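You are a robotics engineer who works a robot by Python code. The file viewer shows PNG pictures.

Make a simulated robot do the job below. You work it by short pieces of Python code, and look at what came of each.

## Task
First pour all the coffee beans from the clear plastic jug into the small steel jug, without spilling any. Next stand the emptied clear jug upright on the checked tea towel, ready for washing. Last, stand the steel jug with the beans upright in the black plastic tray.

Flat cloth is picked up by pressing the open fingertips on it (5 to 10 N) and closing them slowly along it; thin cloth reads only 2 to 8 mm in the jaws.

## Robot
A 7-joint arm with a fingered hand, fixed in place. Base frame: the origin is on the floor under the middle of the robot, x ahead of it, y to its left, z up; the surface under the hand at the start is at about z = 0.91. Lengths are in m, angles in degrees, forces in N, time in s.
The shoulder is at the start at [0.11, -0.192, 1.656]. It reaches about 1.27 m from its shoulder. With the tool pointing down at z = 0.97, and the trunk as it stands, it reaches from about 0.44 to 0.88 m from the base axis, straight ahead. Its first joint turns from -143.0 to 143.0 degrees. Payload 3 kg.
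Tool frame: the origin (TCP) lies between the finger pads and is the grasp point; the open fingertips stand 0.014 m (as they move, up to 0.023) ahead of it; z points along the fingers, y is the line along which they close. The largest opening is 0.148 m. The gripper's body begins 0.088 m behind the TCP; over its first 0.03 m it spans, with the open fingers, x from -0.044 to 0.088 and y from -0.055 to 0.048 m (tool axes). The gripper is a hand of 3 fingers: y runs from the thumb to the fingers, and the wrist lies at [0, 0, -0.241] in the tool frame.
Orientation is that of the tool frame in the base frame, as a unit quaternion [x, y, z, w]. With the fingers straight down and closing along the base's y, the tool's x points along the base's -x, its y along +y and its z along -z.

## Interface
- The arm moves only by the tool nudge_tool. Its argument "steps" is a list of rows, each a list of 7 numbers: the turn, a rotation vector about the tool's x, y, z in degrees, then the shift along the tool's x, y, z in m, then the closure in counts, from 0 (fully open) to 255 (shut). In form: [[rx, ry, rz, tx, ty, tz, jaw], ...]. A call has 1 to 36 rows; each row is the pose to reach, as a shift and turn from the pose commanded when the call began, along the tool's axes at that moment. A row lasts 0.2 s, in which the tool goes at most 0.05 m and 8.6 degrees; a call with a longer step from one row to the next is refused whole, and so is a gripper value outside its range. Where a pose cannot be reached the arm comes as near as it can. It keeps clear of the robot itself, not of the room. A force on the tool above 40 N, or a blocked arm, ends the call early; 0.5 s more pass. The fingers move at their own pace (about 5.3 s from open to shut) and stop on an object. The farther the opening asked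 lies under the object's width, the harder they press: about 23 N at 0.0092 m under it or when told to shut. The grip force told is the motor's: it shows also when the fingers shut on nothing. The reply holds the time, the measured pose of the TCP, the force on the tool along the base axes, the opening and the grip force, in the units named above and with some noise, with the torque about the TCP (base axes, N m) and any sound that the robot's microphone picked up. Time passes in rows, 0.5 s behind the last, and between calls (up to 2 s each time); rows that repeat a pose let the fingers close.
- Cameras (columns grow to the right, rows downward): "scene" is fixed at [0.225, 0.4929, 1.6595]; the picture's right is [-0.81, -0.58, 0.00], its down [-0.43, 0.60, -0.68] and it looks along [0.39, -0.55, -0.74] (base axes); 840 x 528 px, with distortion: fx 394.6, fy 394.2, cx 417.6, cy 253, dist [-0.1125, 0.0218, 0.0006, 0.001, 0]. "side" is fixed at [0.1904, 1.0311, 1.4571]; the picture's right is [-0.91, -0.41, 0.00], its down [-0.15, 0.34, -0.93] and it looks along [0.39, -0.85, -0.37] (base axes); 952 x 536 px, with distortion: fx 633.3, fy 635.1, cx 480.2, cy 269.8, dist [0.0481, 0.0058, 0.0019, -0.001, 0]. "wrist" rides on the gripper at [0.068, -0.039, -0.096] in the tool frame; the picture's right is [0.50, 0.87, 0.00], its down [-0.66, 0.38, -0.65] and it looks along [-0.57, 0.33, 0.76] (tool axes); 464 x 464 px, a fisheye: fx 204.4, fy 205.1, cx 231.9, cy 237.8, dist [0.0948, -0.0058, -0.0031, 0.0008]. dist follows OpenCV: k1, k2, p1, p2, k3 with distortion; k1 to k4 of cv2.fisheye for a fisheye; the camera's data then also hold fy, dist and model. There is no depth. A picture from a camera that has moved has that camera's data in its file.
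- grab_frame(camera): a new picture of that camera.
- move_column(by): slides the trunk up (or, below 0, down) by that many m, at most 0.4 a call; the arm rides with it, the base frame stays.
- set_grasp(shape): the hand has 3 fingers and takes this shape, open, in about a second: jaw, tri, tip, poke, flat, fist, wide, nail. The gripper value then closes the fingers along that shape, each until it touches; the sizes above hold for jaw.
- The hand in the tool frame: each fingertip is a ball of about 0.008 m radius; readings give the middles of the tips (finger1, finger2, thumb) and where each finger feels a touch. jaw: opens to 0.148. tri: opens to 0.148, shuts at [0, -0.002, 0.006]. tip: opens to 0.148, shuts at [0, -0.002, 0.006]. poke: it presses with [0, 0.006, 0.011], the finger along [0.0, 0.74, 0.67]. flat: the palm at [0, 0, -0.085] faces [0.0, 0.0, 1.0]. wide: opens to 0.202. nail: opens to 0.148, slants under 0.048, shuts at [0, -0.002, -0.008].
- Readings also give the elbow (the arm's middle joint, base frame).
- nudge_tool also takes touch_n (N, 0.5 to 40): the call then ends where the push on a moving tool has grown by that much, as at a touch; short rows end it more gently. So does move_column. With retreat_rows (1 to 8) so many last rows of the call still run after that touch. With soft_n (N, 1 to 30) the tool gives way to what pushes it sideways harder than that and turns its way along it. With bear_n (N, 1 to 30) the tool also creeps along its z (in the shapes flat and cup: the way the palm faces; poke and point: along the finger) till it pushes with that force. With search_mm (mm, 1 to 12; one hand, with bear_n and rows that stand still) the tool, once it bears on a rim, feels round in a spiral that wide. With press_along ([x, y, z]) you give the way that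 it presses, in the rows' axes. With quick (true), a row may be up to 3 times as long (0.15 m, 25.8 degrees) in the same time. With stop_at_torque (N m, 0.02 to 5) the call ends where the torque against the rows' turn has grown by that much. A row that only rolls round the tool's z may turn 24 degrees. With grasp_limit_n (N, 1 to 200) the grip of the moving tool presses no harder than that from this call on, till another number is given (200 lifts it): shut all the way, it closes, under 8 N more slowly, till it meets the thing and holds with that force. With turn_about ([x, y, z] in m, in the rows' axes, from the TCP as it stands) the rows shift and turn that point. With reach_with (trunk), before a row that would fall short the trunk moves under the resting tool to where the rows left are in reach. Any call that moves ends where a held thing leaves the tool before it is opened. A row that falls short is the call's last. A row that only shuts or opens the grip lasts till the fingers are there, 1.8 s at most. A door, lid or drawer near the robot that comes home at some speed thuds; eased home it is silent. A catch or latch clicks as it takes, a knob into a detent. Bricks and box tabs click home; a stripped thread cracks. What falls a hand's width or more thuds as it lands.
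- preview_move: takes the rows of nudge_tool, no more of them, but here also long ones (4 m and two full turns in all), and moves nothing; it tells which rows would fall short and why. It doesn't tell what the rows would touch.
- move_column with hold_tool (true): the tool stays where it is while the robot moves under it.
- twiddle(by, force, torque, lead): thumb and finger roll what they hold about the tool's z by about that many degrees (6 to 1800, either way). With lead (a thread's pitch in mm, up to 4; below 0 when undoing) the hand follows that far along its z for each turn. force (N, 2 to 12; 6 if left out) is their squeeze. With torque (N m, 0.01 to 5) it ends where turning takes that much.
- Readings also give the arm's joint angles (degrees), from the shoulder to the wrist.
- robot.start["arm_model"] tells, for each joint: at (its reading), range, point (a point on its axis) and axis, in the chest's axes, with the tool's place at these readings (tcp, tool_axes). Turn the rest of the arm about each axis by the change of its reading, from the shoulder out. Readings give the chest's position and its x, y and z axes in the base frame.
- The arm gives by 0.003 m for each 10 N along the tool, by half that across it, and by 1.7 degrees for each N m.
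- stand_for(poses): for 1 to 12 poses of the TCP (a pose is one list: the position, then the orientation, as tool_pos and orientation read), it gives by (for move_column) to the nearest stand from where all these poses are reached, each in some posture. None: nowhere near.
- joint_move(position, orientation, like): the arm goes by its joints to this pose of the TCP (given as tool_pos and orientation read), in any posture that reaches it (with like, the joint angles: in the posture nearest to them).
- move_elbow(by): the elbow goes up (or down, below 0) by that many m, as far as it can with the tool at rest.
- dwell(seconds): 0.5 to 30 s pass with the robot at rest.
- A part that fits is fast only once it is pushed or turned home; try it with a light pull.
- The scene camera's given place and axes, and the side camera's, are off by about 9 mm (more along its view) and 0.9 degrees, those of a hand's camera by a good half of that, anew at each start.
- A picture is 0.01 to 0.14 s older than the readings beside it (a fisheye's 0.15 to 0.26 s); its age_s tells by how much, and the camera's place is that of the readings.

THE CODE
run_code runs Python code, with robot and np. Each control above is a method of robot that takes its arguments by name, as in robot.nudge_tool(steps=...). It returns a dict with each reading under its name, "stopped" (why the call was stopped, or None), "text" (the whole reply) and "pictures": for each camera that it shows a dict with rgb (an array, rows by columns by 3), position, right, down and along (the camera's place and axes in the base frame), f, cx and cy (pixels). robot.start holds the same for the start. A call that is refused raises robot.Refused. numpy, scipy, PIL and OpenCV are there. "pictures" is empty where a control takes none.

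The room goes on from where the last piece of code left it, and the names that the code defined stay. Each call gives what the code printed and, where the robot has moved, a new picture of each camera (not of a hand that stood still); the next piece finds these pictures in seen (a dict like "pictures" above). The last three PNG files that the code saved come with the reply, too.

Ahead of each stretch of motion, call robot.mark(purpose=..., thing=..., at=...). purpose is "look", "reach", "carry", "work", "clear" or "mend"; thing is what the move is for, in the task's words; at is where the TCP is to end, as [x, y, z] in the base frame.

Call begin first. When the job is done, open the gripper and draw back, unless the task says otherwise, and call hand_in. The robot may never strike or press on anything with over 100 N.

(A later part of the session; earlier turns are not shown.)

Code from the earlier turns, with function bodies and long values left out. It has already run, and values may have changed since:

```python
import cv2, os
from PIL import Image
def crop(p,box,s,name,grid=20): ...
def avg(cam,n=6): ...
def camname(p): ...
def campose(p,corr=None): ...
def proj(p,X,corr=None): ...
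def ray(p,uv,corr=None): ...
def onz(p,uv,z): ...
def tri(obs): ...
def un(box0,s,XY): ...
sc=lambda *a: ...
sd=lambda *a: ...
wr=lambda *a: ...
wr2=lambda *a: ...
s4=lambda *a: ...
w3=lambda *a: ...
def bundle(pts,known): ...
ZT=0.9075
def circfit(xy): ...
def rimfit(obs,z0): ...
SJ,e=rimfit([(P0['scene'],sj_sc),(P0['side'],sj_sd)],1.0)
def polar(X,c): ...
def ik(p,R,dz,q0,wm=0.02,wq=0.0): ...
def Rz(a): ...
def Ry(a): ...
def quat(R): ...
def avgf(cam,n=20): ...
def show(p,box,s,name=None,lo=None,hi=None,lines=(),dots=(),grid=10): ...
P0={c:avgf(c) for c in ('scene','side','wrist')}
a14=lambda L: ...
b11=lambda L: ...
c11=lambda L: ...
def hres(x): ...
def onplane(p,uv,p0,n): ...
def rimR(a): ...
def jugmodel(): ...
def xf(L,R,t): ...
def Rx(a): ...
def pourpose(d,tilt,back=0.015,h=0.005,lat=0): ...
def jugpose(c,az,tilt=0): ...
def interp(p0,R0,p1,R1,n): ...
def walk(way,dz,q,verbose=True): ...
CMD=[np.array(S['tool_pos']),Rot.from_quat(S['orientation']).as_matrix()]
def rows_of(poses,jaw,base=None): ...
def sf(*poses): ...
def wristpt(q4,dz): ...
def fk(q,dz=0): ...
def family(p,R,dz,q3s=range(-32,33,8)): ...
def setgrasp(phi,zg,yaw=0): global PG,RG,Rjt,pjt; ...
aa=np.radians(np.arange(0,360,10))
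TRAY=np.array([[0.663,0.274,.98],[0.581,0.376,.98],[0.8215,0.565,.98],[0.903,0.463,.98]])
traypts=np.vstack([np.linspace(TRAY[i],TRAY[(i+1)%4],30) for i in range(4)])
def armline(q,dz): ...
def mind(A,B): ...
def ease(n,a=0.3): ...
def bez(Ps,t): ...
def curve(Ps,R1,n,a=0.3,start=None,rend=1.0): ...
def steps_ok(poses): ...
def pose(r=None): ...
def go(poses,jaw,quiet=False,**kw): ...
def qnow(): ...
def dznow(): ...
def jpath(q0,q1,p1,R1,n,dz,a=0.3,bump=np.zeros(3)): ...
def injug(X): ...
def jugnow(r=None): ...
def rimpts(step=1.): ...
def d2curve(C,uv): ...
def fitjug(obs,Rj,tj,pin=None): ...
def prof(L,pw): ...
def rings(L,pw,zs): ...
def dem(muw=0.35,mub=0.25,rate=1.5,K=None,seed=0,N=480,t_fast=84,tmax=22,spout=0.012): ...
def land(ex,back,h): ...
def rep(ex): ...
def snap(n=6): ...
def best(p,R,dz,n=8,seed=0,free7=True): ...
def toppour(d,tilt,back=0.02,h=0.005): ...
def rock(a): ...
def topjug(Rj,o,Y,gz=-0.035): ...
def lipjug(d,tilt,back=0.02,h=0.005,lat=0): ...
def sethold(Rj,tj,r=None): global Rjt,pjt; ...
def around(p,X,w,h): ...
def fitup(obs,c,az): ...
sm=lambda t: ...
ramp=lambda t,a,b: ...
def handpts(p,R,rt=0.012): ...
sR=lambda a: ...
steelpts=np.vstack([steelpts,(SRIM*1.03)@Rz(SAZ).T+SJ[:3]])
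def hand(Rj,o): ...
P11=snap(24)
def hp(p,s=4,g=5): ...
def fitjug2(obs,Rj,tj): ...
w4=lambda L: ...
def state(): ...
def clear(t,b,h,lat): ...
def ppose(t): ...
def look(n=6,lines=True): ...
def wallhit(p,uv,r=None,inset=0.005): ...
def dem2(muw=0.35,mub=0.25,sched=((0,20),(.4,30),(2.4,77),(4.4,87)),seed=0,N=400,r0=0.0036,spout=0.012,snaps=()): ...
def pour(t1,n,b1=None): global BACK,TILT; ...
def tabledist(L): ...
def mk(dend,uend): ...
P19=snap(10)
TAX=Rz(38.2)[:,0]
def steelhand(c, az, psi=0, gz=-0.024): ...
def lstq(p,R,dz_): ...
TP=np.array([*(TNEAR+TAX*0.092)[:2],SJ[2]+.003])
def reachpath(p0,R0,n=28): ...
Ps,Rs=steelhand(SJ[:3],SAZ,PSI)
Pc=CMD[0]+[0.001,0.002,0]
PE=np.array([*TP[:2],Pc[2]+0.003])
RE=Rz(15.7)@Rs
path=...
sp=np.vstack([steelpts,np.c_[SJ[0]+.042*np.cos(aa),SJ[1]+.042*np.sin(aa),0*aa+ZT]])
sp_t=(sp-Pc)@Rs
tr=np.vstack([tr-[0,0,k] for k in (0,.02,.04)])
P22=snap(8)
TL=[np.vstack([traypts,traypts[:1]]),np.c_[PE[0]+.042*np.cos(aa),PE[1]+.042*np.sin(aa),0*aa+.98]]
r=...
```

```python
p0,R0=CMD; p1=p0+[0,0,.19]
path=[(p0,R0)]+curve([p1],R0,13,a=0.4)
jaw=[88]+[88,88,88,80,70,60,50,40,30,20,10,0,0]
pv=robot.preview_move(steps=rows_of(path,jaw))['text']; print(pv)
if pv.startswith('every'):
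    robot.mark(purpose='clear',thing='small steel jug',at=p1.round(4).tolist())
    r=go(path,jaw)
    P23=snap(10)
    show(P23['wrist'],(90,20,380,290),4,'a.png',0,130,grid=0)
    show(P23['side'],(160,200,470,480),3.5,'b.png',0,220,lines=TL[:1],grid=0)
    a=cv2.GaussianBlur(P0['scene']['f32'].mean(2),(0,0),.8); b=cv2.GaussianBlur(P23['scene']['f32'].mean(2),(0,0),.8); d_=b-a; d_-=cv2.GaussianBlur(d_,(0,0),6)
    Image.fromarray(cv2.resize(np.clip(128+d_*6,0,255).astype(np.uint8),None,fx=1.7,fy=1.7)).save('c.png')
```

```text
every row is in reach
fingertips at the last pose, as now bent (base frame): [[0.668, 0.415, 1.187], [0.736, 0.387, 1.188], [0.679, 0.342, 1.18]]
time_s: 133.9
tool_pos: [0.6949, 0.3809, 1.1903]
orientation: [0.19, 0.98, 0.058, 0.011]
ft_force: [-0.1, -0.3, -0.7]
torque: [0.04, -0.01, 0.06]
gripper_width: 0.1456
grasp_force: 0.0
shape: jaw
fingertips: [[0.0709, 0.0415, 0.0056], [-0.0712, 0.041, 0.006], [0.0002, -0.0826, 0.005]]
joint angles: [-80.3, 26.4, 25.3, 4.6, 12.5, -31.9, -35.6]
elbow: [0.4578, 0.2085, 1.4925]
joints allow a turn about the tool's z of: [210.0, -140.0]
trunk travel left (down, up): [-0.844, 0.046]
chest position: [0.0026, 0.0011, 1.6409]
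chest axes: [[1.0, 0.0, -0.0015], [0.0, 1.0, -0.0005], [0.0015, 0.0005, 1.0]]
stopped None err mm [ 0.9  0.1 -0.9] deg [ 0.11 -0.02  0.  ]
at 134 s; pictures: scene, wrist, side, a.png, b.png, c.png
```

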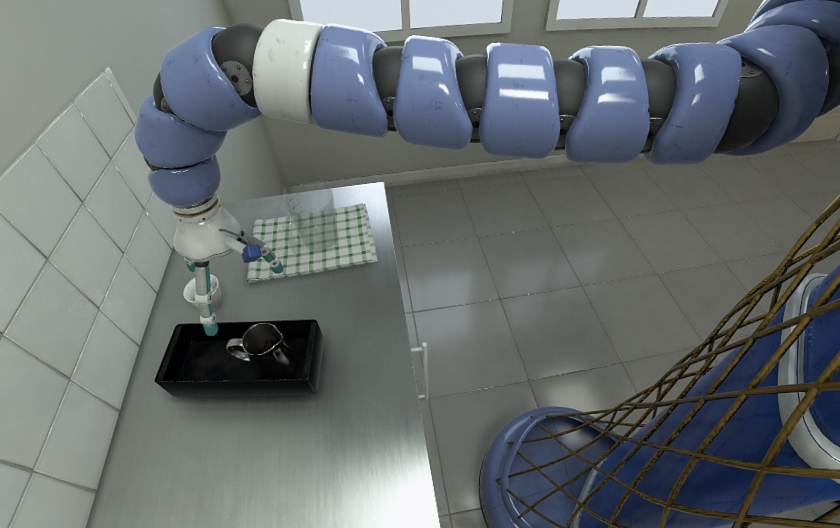

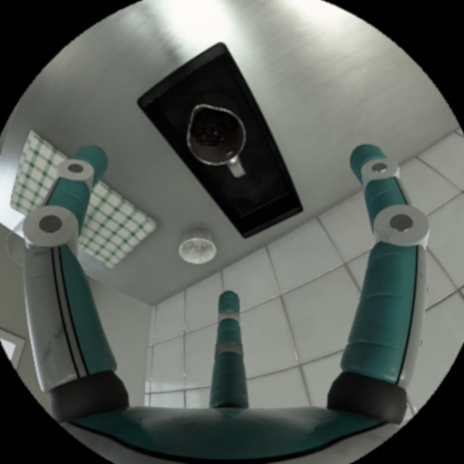

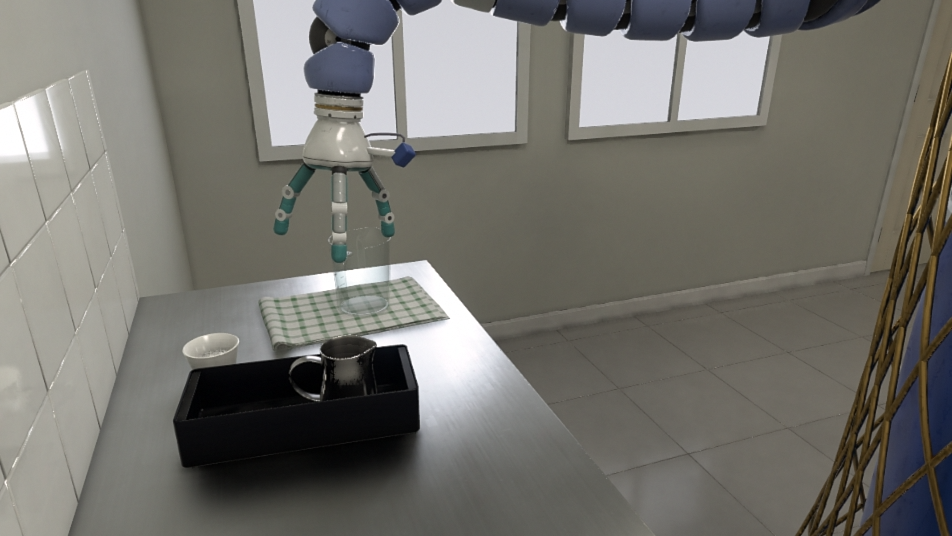

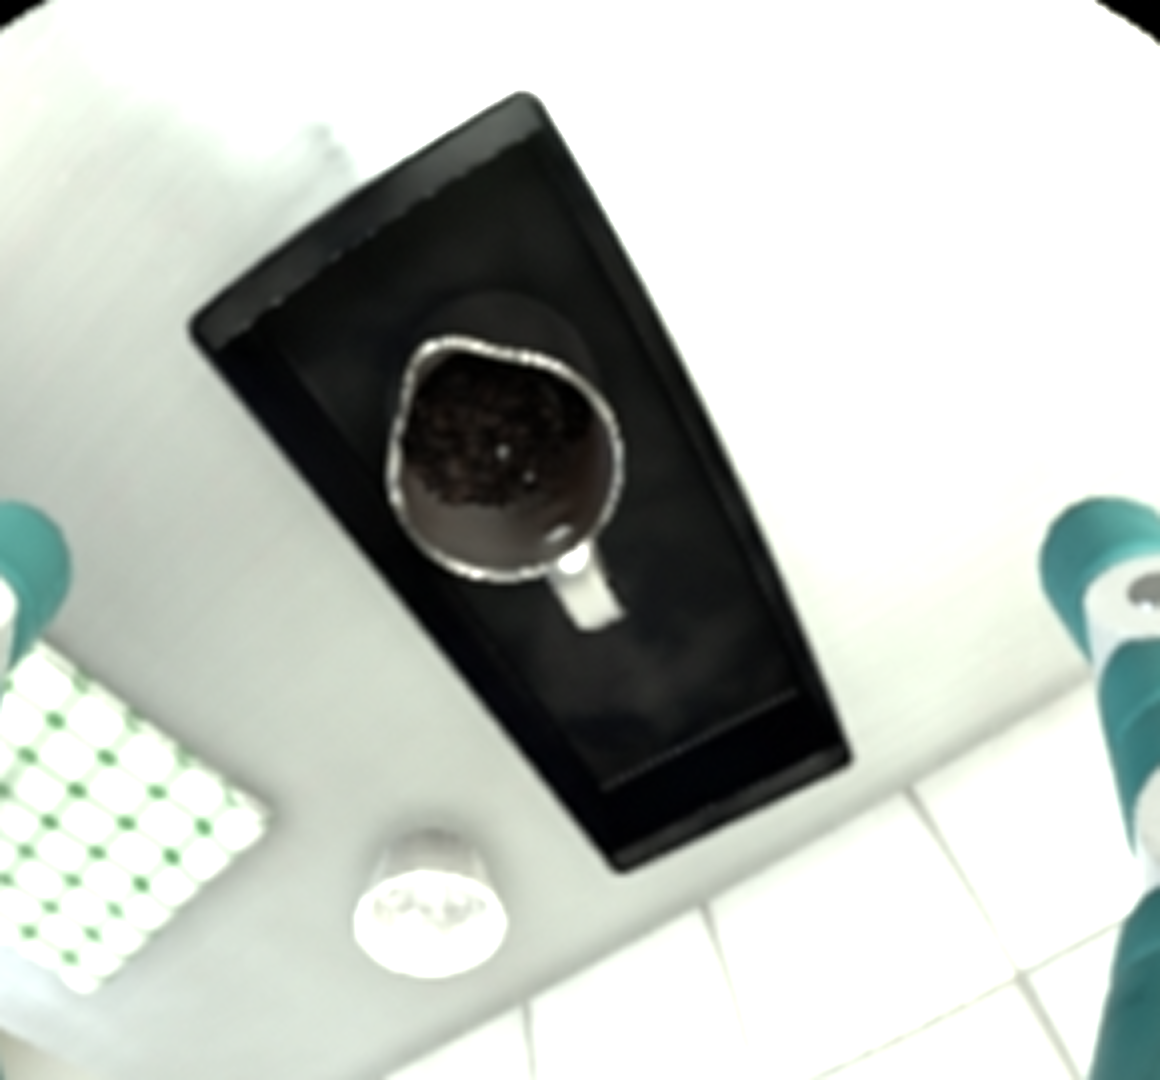

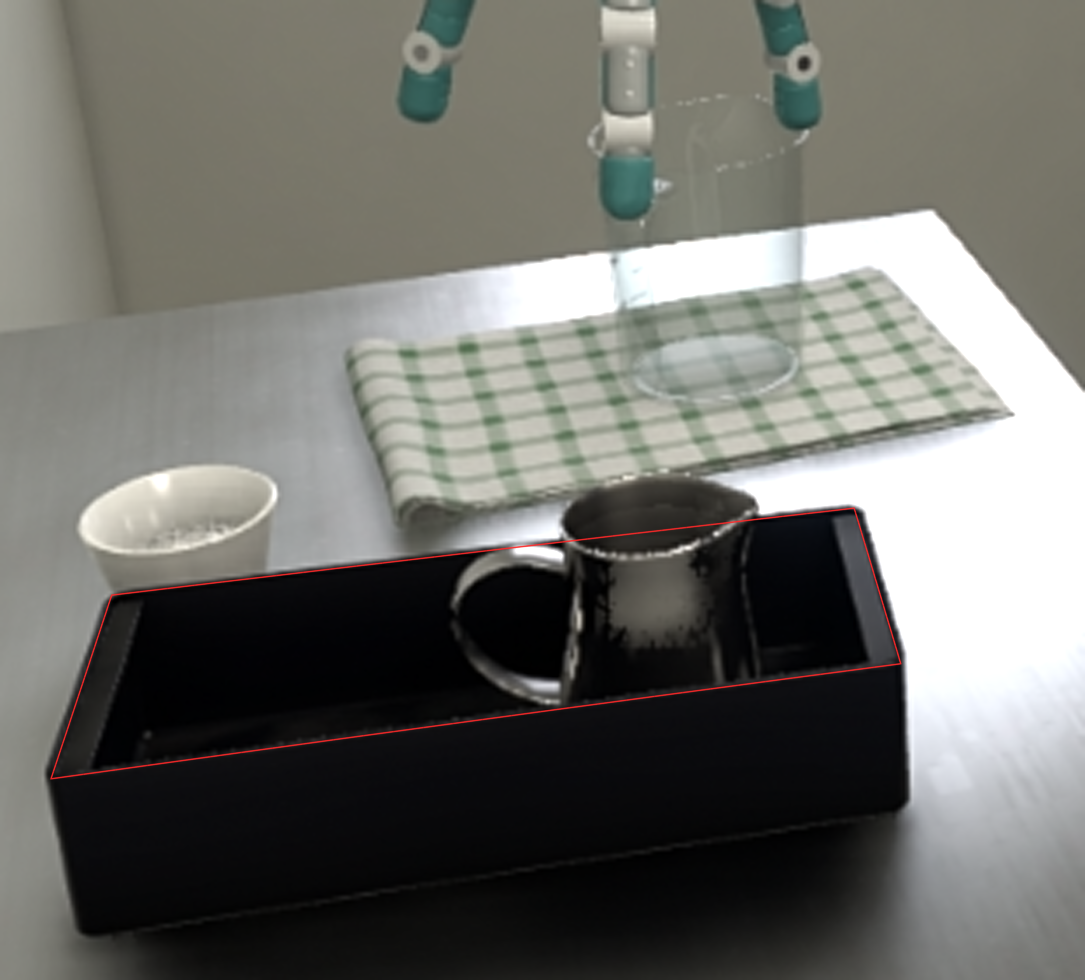

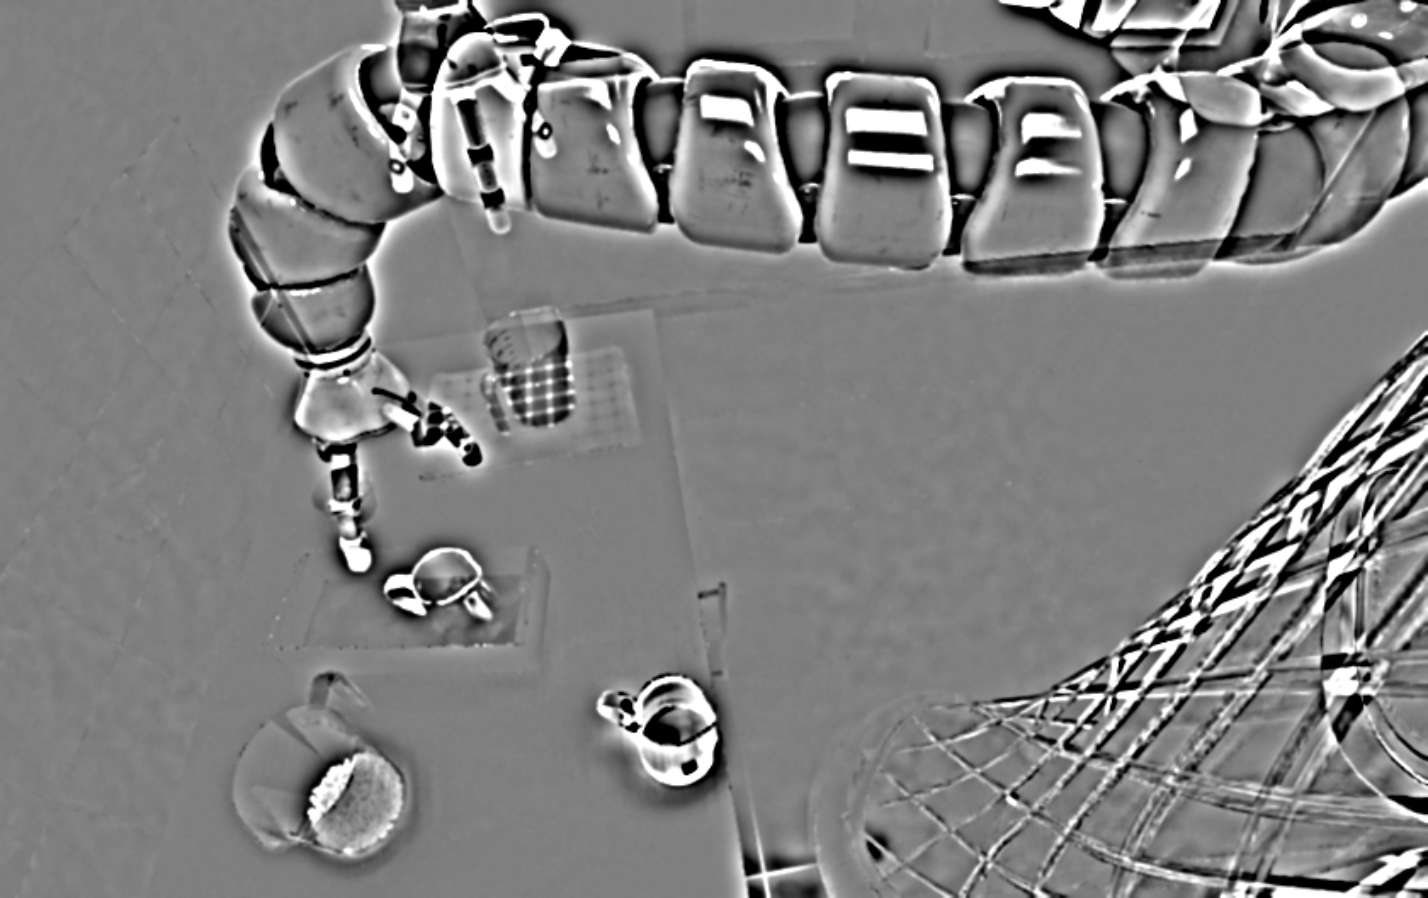

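```python
Image.fromarray(np.hstack([show(P['scene'],(490,470,550,528),7,None,0,200,grid=0) for P in (P0,P11,P19,P23)])).save('a.png')
```

```text
at 134 s; pictures: a.png
```

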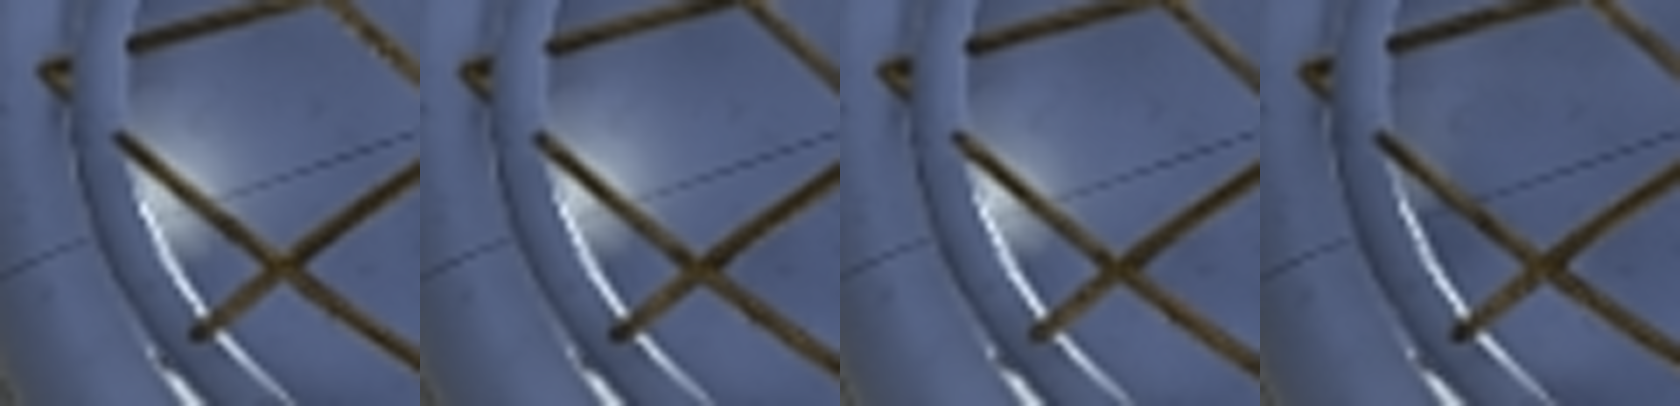

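Request:
hand_in()

```text
Handed in.
```

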